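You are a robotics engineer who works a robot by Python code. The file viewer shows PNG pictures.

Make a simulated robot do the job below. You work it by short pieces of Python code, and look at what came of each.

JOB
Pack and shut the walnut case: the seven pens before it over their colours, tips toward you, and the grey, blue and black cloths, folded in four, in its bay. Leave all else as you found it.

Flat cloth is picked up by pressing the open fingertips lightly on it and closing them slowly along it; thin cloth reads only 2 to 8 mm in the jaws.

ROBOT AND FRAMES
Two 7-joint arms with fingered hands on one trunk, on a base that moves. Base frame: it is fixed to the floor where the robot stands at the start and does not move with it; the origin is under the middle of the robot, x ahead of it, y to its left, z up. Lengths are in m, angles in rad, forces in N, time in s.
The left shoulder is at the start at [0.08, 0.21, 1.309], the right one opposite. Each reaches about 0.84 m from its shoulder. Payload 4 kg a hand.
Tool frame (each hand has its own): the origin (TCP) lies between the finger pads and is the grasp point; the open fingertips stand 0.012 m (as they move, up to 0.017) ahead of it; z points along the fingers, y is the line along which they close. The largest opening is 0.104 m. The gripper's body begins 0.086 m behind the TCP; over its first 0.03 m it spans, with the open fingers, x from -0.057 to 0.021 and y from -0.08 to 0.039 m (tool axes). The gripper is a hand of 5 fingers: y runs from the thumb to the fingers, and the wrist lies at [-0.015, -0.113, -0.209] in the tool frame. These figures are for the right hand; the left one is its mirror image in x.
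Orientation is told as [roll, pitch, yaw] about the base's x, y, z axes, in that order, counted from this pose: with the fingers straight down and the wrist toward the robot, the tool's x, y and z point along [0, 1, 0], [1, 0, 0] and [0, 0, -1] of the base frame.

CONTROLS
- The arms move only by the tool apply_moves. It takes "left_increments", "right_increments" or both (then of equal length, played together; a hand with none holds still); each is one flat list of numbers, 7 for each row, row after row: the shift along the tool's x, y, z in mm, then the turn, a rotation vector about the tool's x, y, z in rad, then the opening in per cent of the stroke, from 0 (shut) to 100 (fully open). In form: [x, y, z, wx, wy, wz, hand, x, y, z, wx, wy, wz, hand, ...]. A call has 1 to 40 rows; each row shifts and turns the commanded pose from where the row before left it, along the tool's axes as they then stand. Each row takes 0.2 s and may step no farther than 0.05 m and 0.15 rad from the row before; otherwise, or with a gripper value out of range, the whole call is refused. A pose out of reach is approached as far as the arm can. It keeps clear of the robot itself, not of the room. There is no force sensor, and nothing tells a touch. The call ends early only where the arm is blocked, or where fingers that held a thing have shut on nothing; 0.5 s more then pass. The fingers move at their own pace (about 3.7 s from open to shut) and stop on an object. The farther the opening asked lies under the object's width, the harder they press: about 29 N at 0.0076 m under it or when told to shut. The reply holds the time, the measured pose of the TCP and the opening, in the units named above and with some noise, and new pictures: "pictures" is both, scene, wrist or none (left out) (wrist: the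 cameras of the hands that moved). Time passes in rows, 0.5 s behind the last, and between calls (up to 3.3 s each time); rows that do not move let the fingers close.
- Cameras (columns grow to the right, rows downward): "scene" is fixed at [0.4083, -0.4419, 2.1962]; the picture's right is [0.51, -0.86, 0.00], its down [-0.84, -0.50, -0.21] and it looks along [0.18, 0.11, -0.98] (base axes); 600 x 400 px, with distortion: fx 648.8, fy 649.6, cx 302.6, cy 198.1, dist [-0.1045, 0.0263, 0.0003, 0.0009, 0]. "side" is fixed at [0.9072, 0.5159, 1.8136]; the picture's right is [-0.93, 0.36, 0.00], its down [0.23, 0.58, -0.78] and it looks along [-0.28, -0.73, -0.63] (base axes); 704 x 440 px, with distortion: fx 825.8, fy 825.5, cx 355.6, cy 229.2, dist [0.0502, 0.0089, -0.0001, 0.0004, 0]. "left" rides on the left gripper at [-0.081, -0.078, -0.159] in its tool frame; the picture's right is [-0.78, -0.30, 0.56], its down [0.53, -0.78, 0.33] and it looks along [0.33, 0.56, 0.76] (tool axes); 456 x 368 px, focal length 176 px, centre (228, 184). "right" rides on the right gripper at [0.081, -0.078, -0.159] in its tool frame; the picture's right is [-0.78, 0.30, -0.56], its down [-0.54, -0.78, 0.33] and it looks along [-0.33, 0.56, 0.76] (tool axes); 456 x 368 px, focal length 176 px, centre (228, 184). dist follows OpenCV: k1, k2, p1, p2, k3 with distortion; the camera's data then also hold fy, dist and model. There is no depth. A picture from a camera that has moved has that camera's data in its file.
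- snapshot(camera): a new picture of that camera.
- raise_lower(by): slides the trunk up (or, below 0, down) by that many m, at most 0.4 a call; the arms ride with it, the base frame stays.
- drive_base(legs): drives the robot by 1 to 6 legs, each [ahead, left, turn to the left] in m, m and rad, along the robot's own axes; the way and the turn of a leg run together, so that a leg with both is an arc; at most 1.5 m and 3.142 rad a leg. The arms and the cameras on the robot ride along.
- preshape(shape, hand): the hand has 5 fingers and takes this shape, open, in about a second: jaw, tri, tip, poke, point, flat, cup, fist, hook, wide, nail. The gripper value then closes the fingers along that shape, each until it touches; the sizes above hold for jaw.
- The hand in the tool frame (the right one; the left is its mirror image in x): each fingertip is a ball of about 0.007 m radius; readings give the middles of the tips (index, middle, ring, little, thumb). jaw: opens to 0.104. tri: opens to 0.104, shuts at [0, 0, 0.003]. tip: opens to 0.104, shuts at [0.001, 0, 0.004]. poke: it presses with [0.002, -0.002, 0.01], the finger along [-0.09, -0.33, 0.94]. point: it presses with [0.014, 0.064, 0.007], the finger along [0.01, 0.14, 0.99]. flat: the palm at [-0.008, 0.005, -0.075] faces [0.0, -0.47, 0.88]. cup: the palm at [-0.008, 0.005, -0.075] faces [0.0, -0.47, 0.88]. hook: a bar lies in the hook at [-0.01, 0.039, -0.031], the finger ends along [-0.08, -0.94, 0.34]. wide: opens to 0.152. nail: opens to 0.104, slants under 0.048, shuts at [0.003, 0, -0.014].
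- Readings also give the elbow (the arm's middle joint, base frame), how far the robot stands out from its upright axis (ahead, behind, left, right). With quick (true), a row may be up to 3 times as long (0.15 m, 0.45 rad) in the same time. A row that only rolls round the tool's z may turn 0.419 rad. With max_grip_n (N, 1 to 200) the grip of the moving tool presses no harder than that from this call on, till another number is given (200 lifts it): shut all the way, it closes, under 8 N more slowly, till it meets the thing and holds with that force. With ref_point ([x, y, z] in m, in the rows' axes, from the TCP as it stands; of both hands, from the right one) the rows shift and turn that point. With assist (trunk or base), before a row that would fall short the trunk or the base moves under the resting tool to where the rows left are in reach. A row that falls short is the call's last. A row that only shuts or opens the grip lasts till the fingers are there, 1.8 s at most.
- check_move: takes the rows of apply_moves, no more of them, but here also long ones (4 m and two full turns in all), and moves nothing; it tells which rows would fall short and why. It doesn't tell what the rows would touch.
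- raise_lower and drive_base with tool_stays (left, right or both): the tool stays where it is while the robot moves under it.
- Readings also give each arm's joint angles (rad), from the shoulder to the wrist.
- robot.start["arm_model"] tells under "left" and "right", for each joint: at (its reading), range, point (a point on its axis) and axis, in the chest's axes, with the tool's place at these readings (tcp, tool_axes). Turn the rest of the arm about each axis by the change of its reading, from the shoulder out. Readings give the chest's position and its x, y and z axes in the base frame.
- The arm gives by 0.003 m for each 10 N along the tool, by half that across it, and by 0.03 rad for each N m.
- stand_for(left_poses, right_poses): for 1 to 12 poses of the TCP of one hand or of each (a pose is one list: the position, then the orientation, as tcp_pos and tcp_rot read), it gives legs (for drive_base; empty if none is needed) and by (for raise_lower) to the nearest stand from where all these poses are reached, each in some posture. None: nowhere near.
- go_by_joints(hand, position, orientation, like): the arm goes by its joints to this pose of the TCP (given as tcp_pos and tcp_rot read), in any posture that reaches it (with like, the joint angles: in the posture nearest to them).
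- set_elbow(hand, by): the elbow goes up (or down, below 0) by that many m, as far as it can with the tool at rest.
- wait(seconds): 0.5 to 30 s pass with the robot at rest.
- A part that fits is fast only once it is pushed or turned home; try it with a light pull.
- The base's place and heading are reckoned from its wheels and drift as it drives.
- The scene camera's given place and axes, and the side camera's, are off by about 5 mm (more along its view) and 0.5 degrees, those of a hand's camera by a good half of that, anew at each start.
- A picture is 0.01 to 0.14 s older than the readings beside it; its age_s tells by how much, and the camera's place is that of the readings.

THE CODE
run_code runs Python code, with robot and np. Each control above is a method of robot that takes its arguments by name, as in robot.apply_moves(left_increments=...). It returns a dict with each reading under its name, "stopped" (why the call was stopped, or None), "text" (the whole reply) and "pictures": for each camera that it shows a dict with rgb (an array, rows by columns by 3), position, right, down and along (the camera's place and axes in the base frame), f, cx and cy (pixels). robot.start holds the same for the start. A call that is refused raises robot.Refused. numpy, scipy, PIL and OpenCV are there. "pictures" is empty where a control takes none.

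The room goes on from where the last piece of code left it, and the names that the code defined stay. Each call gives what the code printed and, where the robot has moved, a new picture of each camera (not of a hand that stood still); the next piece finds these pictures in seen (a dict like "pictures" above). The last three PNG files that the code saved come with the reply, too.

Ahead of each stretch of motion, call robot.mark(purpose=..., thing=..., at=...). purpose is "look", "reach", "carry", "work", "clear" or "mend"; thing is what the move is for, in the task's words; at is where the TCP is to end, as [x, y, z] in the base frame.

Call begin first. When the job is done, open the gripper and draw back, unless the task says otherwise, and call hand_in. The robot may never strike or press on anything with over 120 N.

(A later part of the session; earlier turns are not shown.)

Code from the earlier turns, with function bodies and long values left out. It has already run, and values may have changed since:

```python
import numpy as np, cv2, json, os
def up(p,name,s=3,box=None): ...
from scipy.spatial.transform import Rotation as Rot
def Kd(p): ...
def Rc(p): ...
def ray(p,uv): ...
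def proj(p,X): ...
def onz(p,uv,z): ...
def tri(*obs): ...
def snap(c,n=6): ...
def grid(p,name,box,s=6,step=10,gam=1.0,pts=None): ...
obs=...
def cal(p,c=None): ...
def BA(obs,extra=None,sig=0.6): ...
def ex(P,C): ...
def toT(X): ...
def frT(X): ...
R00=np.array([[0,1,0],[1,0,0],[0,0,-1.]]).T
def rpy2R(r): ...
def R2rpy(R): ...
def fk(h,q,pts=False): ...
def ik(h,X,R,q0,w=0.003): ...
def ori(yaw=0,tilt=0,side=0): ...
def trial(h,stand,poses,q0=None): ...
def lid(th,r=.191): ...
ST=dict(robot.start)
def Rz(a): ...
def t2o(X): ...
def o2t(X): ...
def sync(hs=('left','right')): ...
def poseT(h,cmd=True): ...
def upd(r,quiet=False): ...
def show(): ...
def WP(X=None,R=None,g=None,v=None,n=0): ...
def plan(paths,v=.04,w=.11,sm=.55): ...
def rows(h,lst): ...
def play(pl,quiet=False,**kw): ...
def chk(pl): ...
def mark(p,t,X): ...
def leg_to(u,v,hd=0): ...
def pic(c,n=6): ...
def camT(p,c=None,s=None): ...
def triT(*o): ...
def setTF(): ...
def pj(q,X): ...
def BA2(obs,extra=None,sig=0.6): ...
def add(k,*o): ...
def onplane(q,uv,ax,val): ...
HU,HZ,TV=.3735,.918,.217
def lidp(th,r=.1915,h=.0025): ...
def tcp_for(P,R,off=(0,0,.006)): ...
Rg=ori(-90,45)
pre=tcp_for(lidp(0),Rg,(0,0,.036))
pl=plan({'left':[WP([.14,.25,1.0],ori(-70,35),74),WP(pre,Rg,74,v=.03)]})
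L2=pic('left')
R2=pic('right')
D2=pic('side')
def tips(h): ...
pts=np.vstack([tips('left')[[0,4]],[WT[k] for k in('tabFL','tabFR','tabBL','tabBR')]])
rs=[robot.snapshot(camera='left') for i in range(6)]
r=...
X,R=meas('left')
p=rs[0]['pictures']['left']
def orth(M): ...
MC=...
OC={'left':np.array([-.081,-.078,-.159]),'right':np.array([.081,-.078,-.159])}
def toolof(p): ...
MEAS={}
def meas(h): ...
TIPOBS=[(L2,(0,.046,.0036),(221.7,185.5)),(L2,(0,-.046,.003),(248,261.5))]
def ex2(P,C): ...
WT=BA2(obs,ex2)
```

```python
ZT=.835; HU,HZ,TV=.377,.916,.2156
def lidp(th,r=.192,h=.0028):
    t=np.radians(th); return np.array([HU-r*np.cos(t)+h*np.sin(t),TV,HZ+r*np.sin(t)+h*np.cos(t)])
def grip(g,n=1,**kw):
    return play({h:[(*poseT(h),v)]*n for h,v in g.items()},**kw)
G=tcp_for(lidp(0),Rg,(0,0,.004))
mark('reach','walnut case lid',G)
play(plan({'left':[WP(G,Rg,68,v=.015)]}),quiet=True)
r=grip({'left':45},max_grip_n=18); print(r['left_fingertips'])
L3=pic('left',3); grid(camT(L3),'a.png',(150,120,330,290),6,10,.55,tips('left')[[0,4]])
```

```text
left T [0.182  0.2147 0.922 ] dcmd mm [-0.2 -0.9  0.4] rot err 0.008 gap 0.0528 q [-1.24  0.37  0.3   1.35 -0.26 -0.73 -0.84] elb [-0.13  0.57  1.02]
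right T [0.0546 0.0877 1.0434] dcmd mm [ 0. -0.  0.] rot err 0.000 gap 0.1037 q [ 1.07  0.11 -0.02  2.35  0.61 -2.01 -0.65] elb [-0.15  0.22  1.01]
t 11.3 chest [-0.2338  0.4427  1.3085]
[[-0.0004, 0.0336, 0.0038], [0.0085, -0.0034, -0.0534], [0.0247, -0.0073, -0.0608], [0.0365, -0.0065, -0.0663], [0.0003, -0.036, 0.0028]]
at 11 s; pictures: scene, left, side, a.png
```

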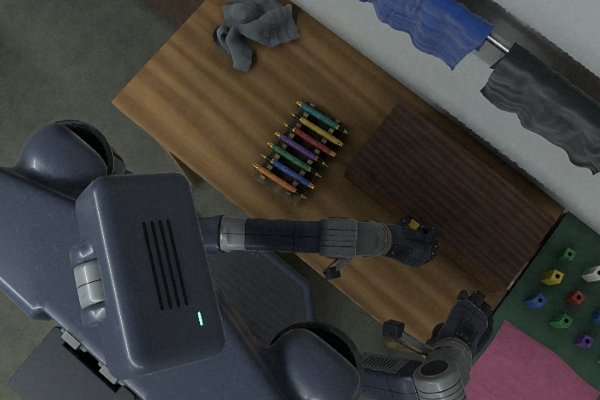

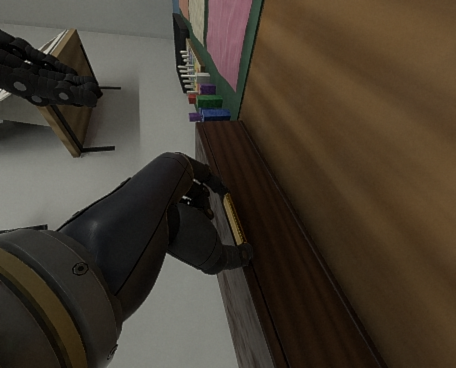

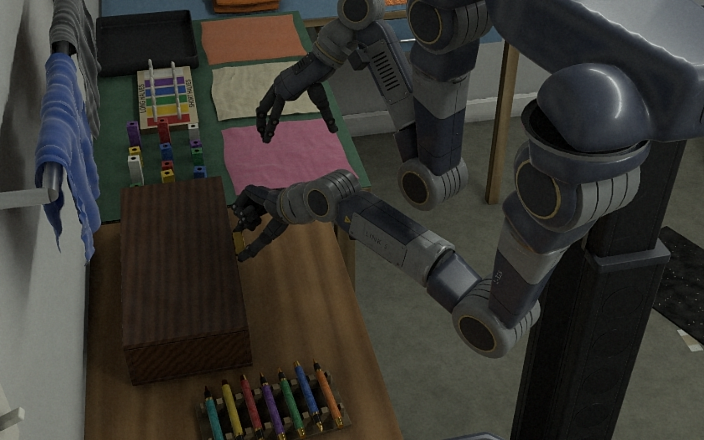

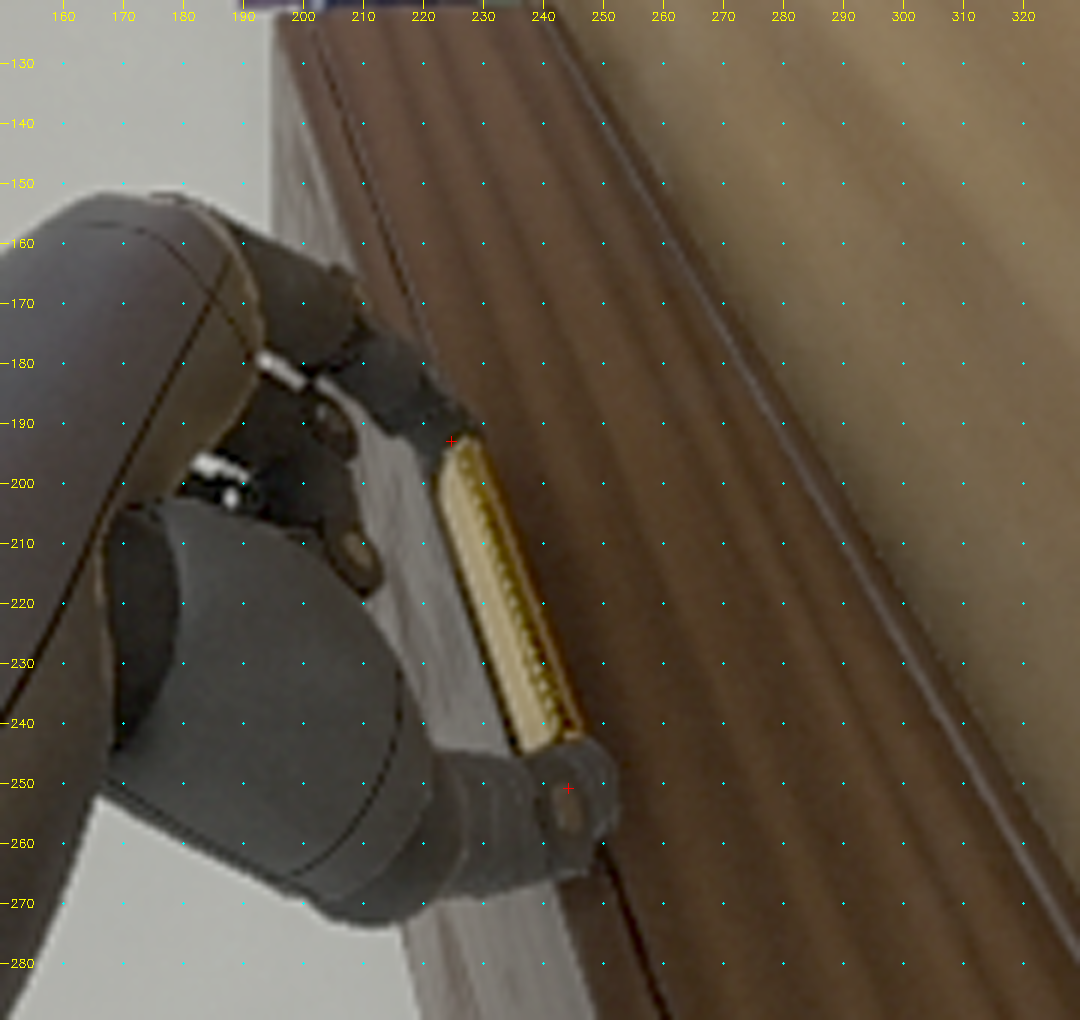

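```python
def lidpose(t):
    R=ori(-90,45+t*.27); return tcp_for(lidp(t),R,(0,0,.004)),R
mark('work','walnut case lid',lidpose(98)[0])
pl=plan({'left':[WP(*lidpose(t),v=(.008 if t<=4 else .02)) for t in(2,4,10,15,20,25,30,35)]})
r=play(pl); print(r['left_fingertips'])
```

```text
left T [0.2177 0.2148 1.0307] dcmd mm [-0.3 -0.8 -0. ] rot err 0.005 gap 0.0515 q [-1.21  0.48  0.29  1.5  -0.31 -0.87 -0.99] elb [-0.12  0.54  1.03]
right T [0.0549 0.0877 1.0433] dcmd mm [ 0.4 -0.  -0.1] rot err 0.000 gap 0.1037 q [ 1.07  0.1  -0.02  2.35  0.62 -2.01 -0.65] elb [-0.15  0.22  1.01]
t 14.1 chest [-0.2332  0.4423  1.3085]
[[0.0, 0.0331, 0.0042], [0.0088, -0.002, -0.058], [0.025, -0.0053, -0.065], [0.0371, -0.0063, -0.0704], [-0.001, -0.0356, 0.0035]]
at 14 s; pictures: scene, left, side
```

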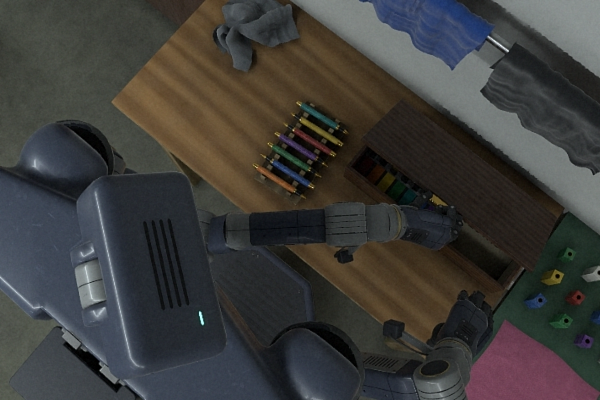

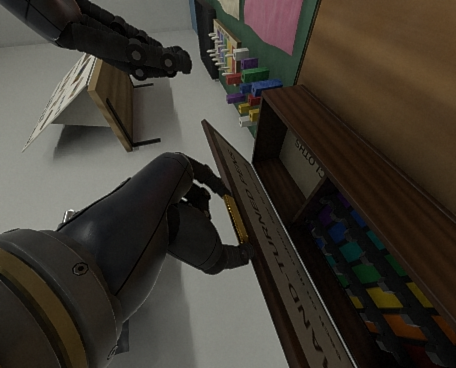

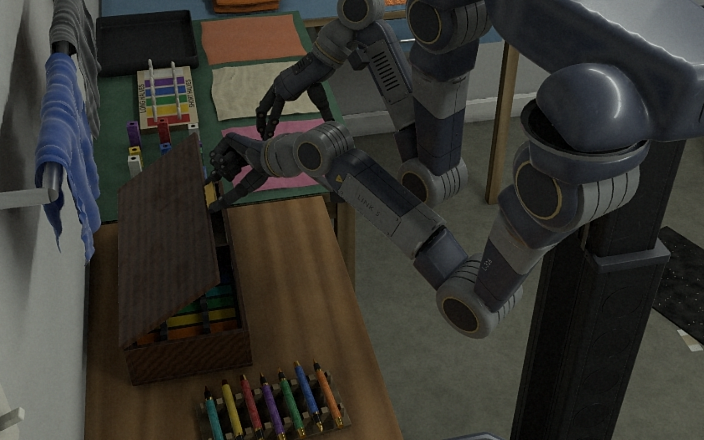

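```python
def lidpose(t):
    R=ori(-90,np.interp(t,[0,35,100],[45,54.45,80])); return tcp_for(lidp(t),R,(0,0,.004)),R
pl=plan({'left':[WP(*lidpose(t),v=(.025 if t<=85 else .01)) for t in(40,45,50,55,60,65,70,75,80,85,90,94,98)]})
chk(pl)
r=play(pl); print(r['left_fingertips'])
D3=pic('side',4); grid(camT(D3),'a.png',(40,80,280,400),4,10,.55,[[.377,.414,.916],lidp(98,.181,.007)+[0,.1985,0],[.195,.414,.835]])
```

```text
13 rows: every row is in reach
left fingertips at the last pose, as now bent (base frame): [[0.915, -0.614, 1.106], [0.861, -0.57, 1.126], [0.858, -0.568, 1.143], [0.856, -0.566, 1.156], [0.924, -0.546, 1.105]]
left T [0.401  0.2146 1.1082] dcmd mm [-1.6 -1.   1.7] rot err 0.006 gap 0.0515 q [-0.85  0.76  0.19  1.04 -0.21 -0.36 -1.38] elb [-0.03  0.51  1.08]
right T [0.0546 0.0879 1.0435] dcmd mm [-0.   0.3  0. ] rot err 0.000 gap 0.1037 q [ 1.07  0.11 -0.02  2.35  0.62 -2.01 -0.65] elb [-0.15  0.22  1.01]
t 17.0 chest [-0.2333  0.4428  1.3082]
[[-0.0006, 0.0328, 0.0036], [0.0088, -0.002, -0.058], [0.0254, -0.004, -0.0663], [0.0371, -0.0063, -0.0704], [-0.001, -0.0356, 0.0035]]
at 17 s; pictures: scene, left, side, a.png
```

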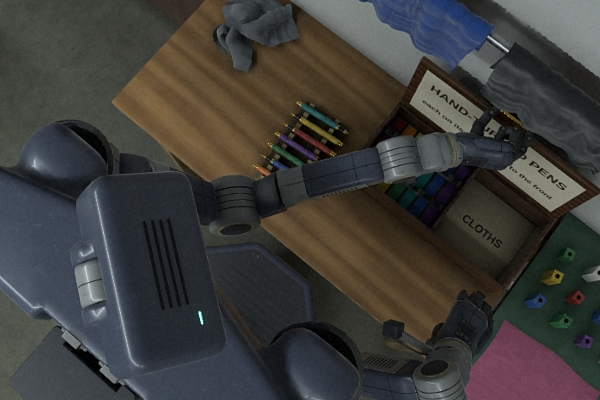

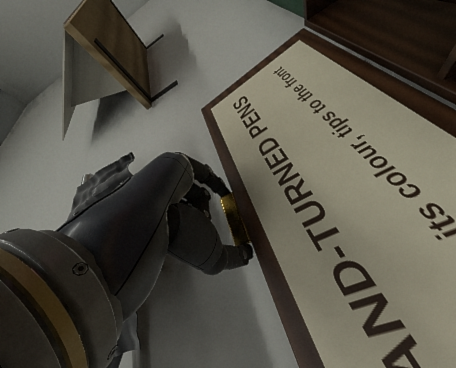

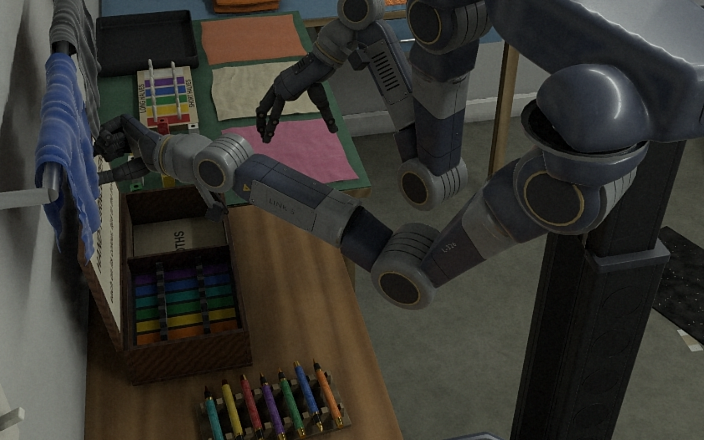

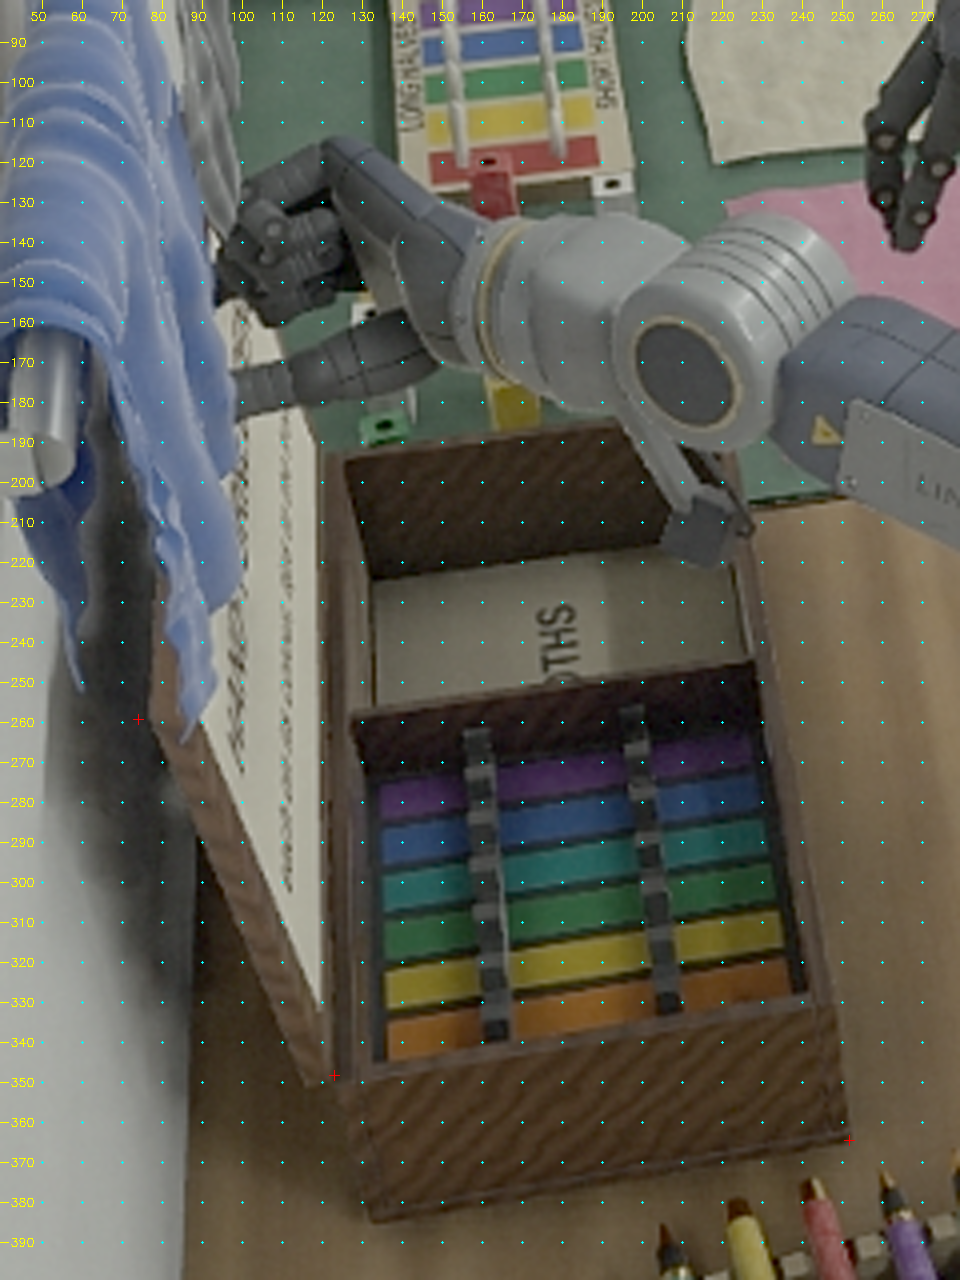

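```python
mark('clear','walnut case lid',[.2,.3,1.1])
grip({'left':68},quiet=True)
X,R=poseT('left')
play(plan({'left':[WP(X-R[:,2]*.04,g=68,v=.02),WP([.27,.27,1.09],ori(-90,45))]}))
L4=pic('left',6); D4=pic('side',6); S4=pic('scene',6)
up(L4,'a.png',3)
```

```text
left T [0.27   0.2688 1.0913] dcmd mm [-0.  -1.2  1.3] rot err 0.005 gap 0.0733 q [-0.98  0.66  0.31  1.56 -0.04 -1.23 -1.23] elb [-0.07  0.51  1.06]
right T [0.0546 0.0877 1.0434] dcmd mm [ 0. -0.  0.] rot err 0.000 gap 0.1037 q [ 1.07  0.11 -0.02  2.35  0.62 -2.01 -0.65] elb [-0.15  0.22  1.01]
t 21.5 chest [-0.2336  0.4427  1.3082]
at 22 s; pictures: scene, left, side, a.png
```

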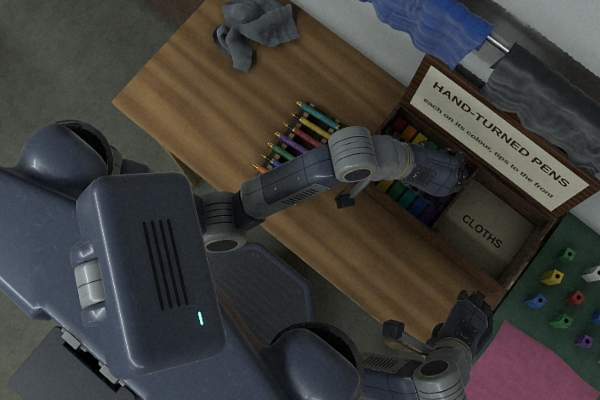

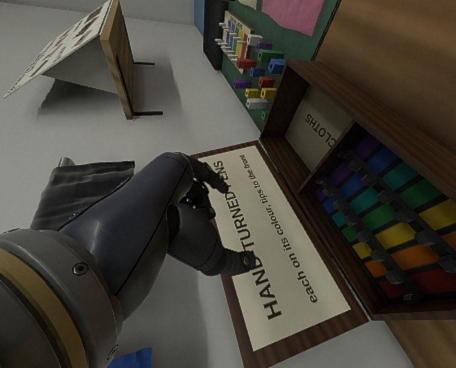

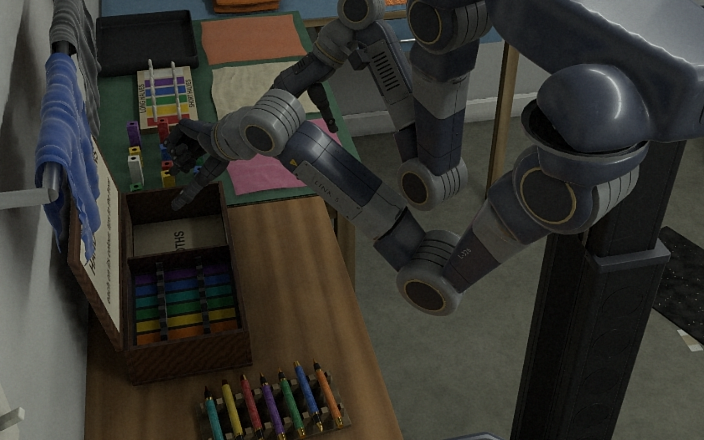

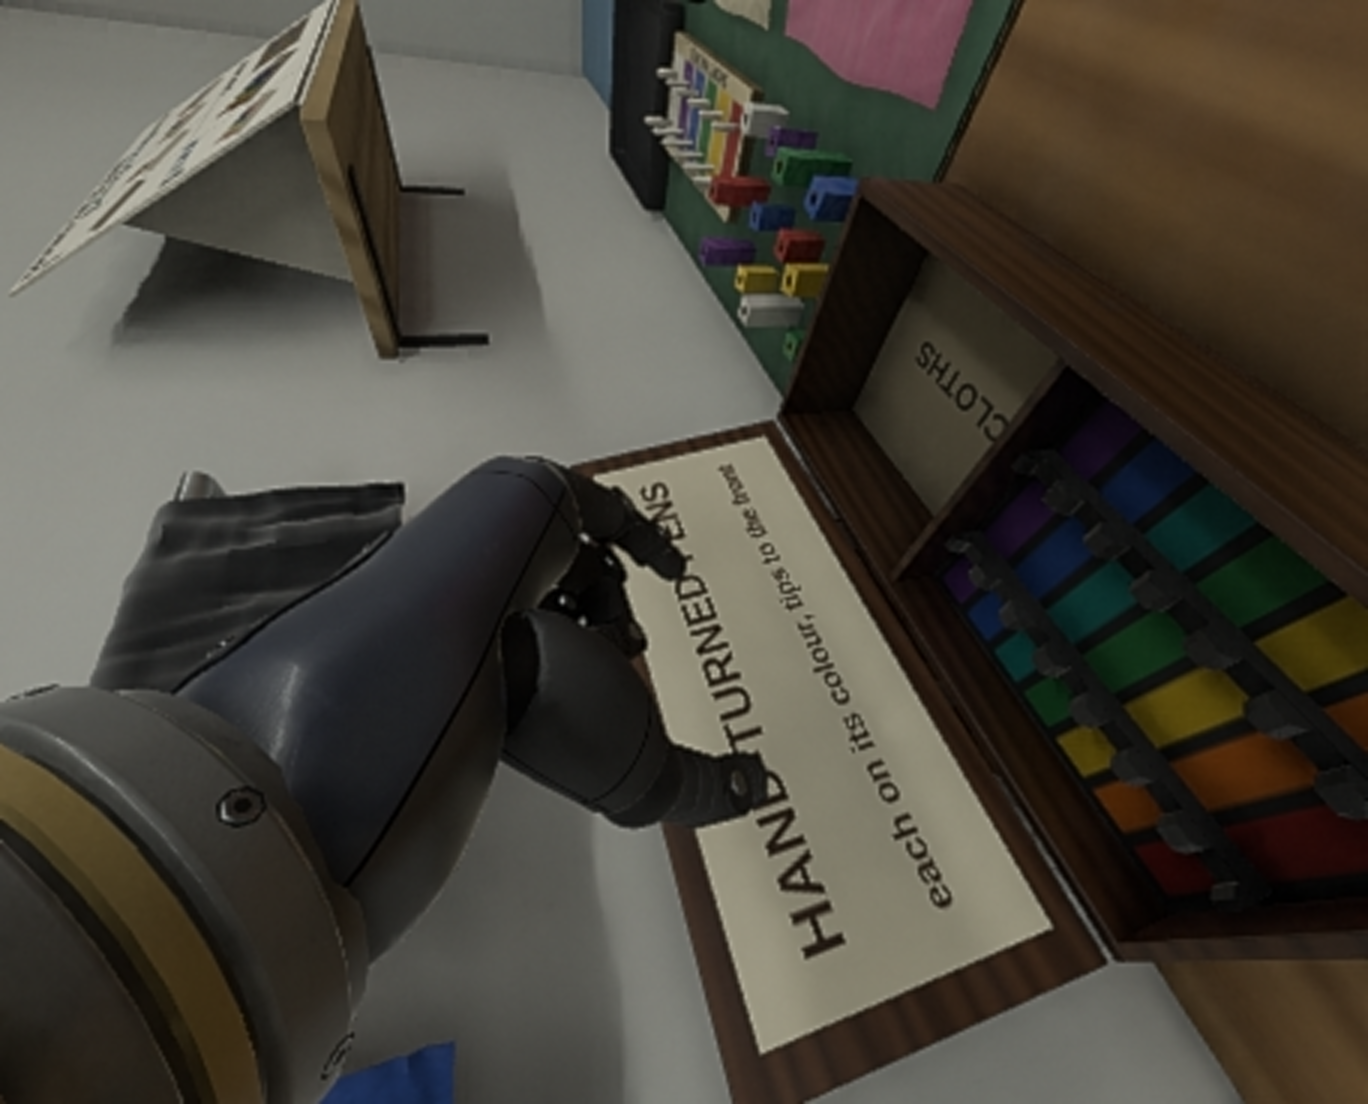

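```python
def ori2(yaw,lean=0,roll=0): return Rot.from_euler('z',yaw,degrees=True).as_matrix()@Rot.from_euler('x',roll,degrees=True).as_matrix()@Rot.from_euler('y',-lean,degrees=True).as_matrix()@R00
pre=np.array([.085,.51,.915])
mark('reach','orange pen',pre)
upd(robot.preshape(shape='tip',hand='right'),True)
pl=plan({'left':[WP([.22,.48,1.08],ori(-75,30)),WP([.2,.79,1.02],ori(-60,10)),WP()],'right':[WP([.06,.25,1.01],ori2(3,6),22),WP([.075,.49,.95],ori2(6,15)),WP(pre,v=.025)]})
chk(pl)
r=play(pl,max_grip_n=10); print(r['right_fingertips'])
R5=pic('right',6); L5=pic('left',6); D5=pic('side',6); S5=pic('scene',8)
grid(camT(S5),'a.png',(340,90,560,300),7,10,.5)
grid(camT(R5),'b.png',(120,80,380,300),6,10,.6,tips('right')[[0,4]])
grid(camT(D5),'c.png',(110,170,270,390),7,10,.5)
```

```text
17 rows: right hand would fall short: row 4, 5, 6, 7, 8, 9, 10, 11, 12, 13, 14, 15 (row 4: the arm would meet the robot's body; short by 0.015 m and 0.017 rad; the last pose is in reach with the trunk moved by 0.15 m; with assist the robot looks for a place from which the rows are in reach)
left fingertips at the last pose, as now bent (base frame): [[0.815, -0.023, 1.019], [0.799, 0.025, 1.067], [0.811, 0.034, 1.078], [0.82, 0.039, 1.085], [0.785, 0.056, 1.013]]
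right fingertips at the last pose, as now bent (base frame): [[0.701, -0.242, 0.927], [0.629, -0.249, 0.958], [0.623, -0.265, 0.964], [0.62, -0.277, 0.967], [0.588, -0.238, 0.898]]
left T [0.2417 0.3887 1.0856] dcmd mm [  41.7 -401.3   65.6] rot err 0.597 gap 0.0733 q [-0.91  0.48  0.47  1.91  0.14 -1.47 -1.21] elb [-0.09  0.55  1.03]
right T [0.0557 0.1666 1.0284] dcmd mm [ -29.3 -343.4  113.4] rot err 0.226 gap 0.0229 q [ 0.95 -0.26 -0.13  2.53  0.48 -1.75 -0.63] elb [-0.21  0.31  1.02]
t 24.5 chest [-0.2339  0.4434  1.3082]
[[0.0009, 0.0155, 0.0024], [-0.0087, -0.0038, -0.0475], [-0.0253, -0.0071, -0.0562], [-0.0368, -0.0081, -0.0613], [0.0, -0.0172, 0.0019]]
at 24 s; pictures: scene, right, left, side, a.png, b.png, c.png
```

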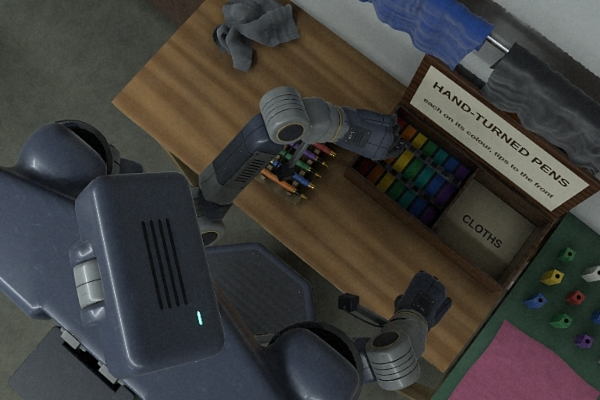

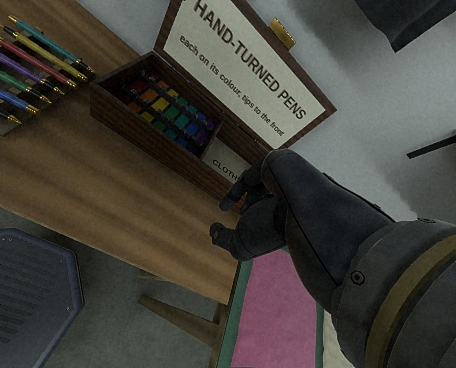

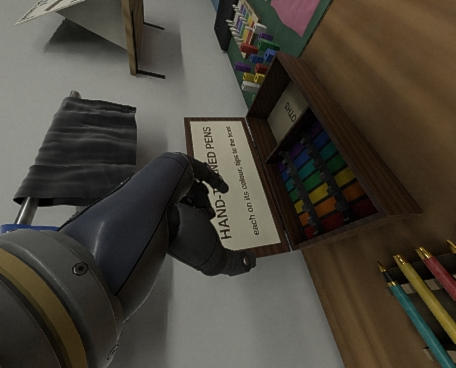

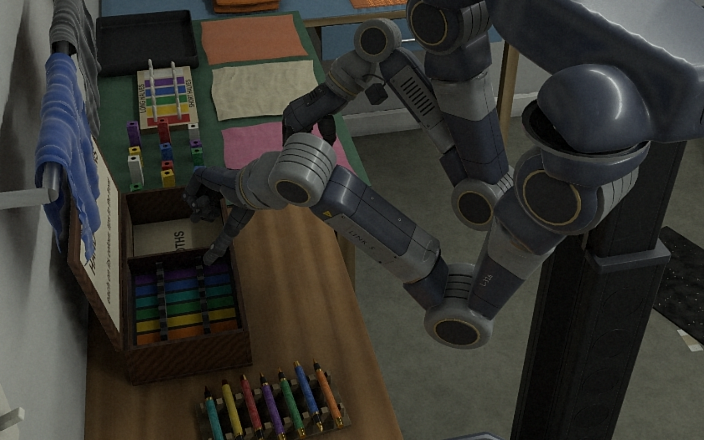

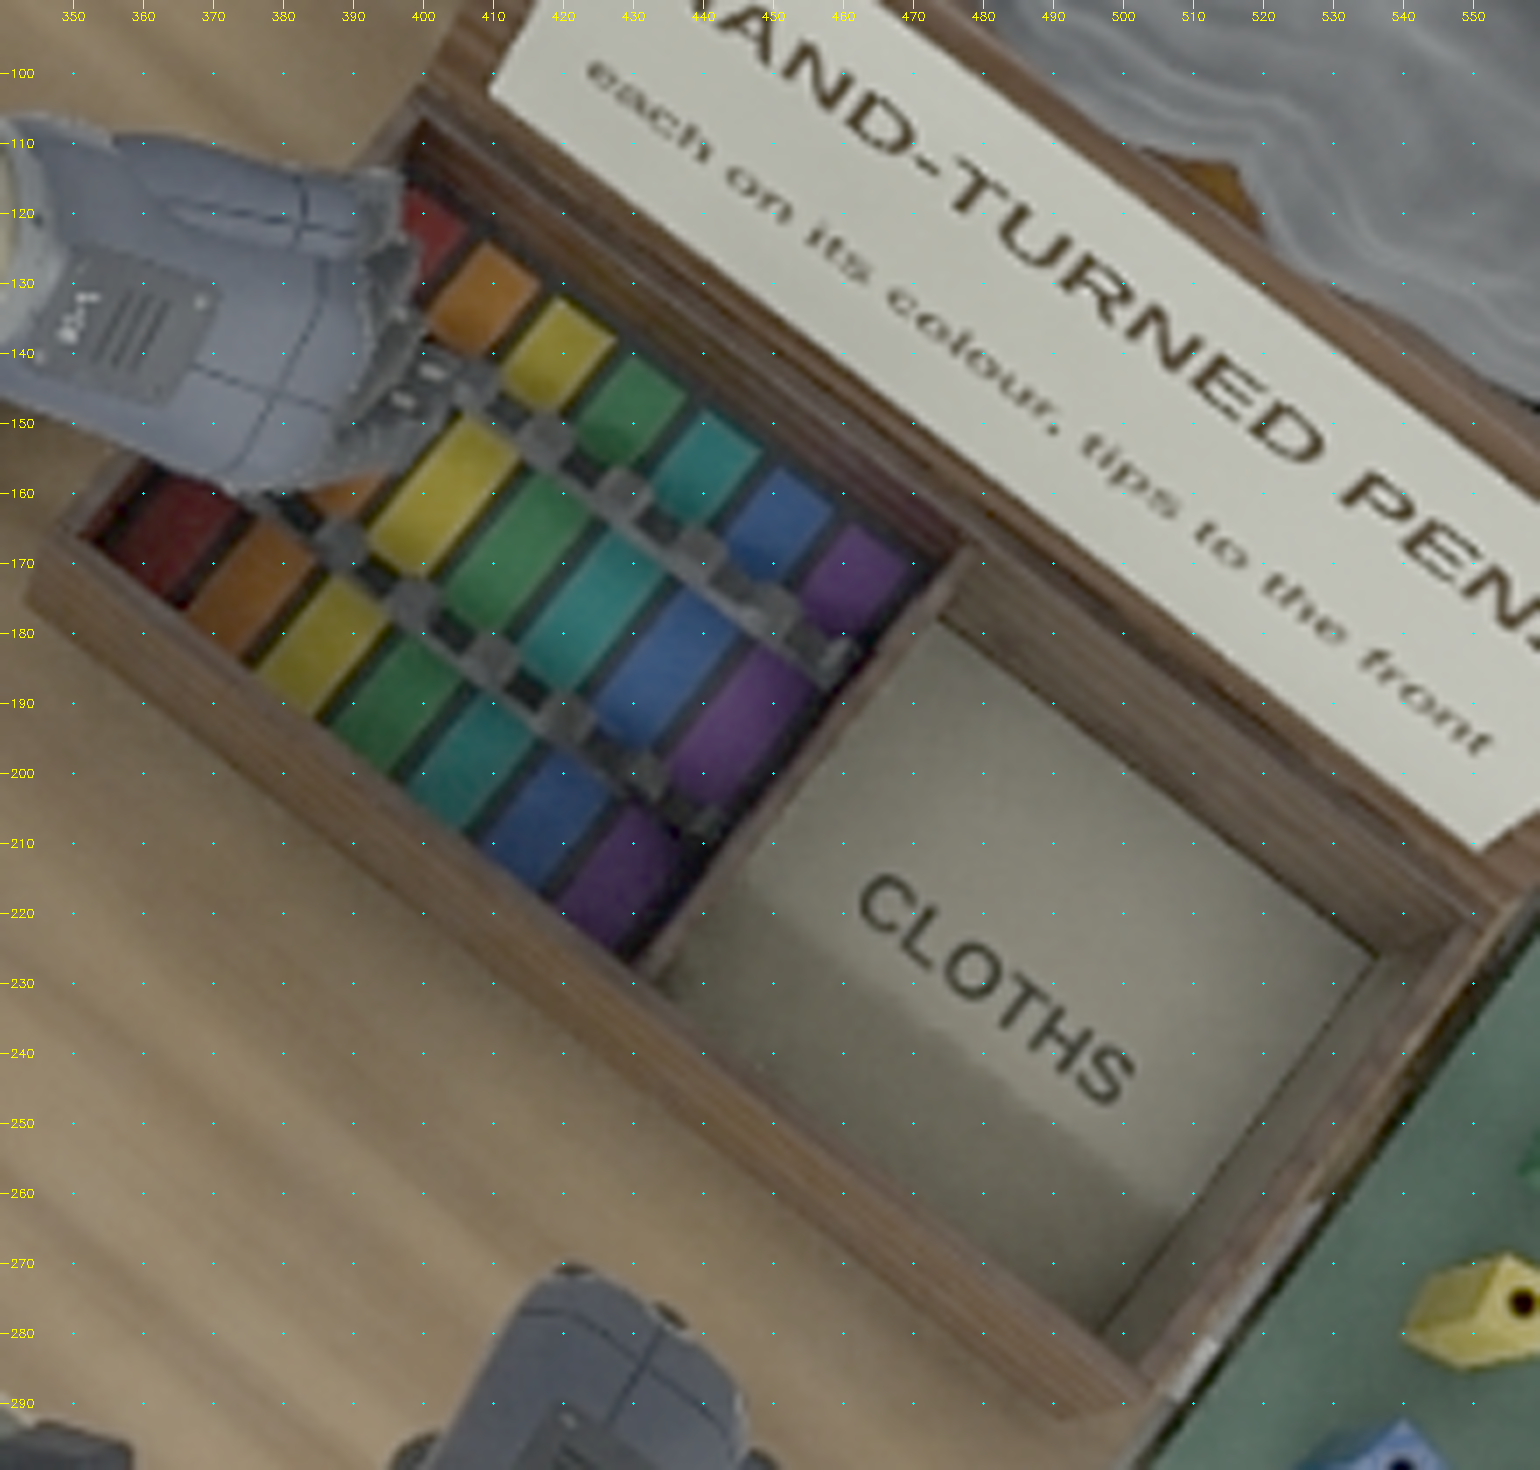

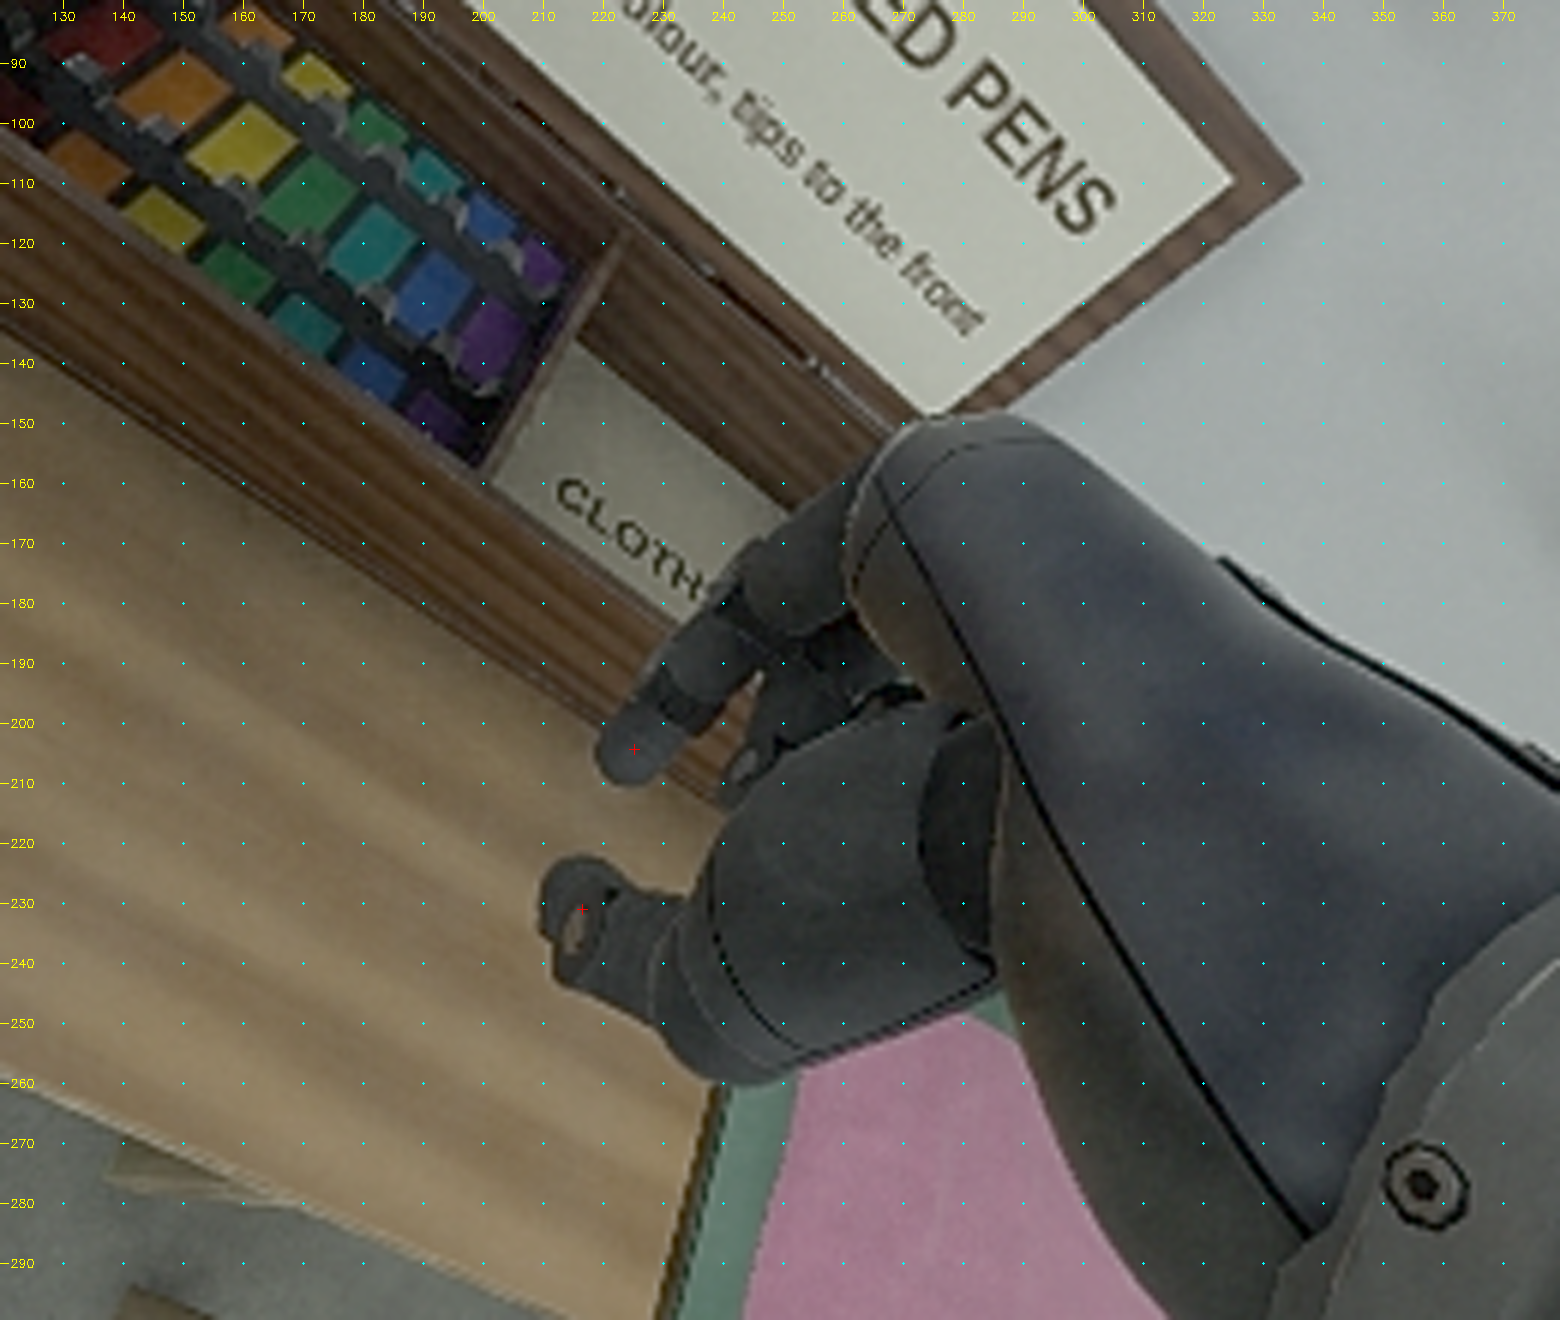

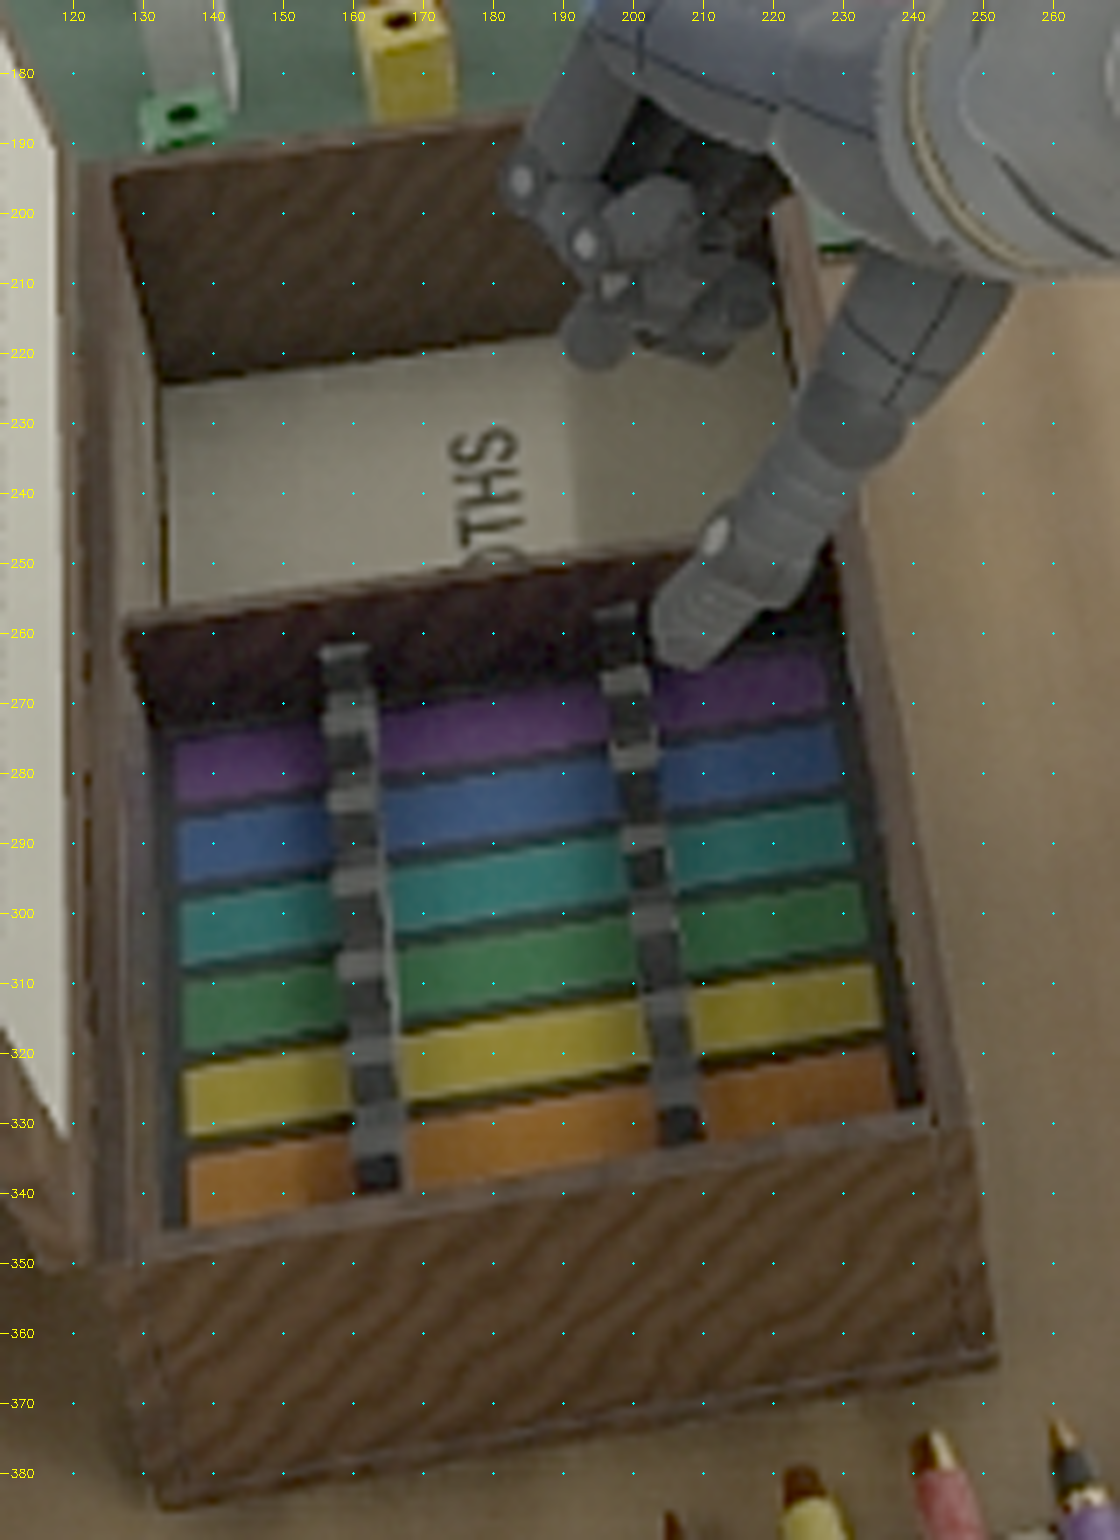

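```python
sync()
_play=play
def play(pl,quiet=False,check=True,tol=.012,**kw):
    if check and max(len(l) for l in pl.values())>1:
        n=len(next(iter(pl.values()))); st=int(np.ceil(n/40))
        r=robot.check_move(**{h+'_increments':rows(h,l[::-1][::st][::-1]) for h,l in pl.items()})
        if 'every row is in reach' not in r['text'] or 'fall short' in r['text']: raise RuntimeError('not played: '+r['text'][:600])
    r=_play(pl,quiet,**kw)
    for h in pl:
        if np.linalg.norm(poseT(h,False)[0]-poseT(h)[0])>tol:
            print(r['text'][:500]); show(); sync(list(pl)); raise RuntimeError('fell short')
    return r
X,R=toolof(R5); q=cal(R5); qt=dict(q); qt['position']=R.T@(q['position']-X)
for k in('right','down','along'): qt[k]=R.T@q[k]
for n,uv,x in (('itip',(224,204.5),0),('DIP',(233,194),.001),('PIP',(247,179),.003),('MCP',(277,166),.006),('ttip',(216,229.5),0),('tIP',(226,239),0),('tMP',(244,243),0)): print(n,onplane(qt,uv,0,x))
grid(camT(L4),'a.png',(290,110,456,330),7,10,.4)
grid(camT(L5),'b.png',(240,90,430,260),7,10,.4)
grid(camT(R5),'c.png',(0,20,240,180),7,10,.45)
```

```text
itip [0.     0.0172 0.0072]
DIP [ 0.001   0.0265 -0.0079]
PIP [ 0.003   0.0365 -0.0314]
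MCP [ 0.006   0.0273 -0.0771]
ttip [ 0.     -0.0151  0.0046]
tIP [ 0.     -0.0283 -0.0219]
tMP [ 0.     -0.0343 -0.0502]
at 24 s; pictures: a.png, b.png, c.png
```

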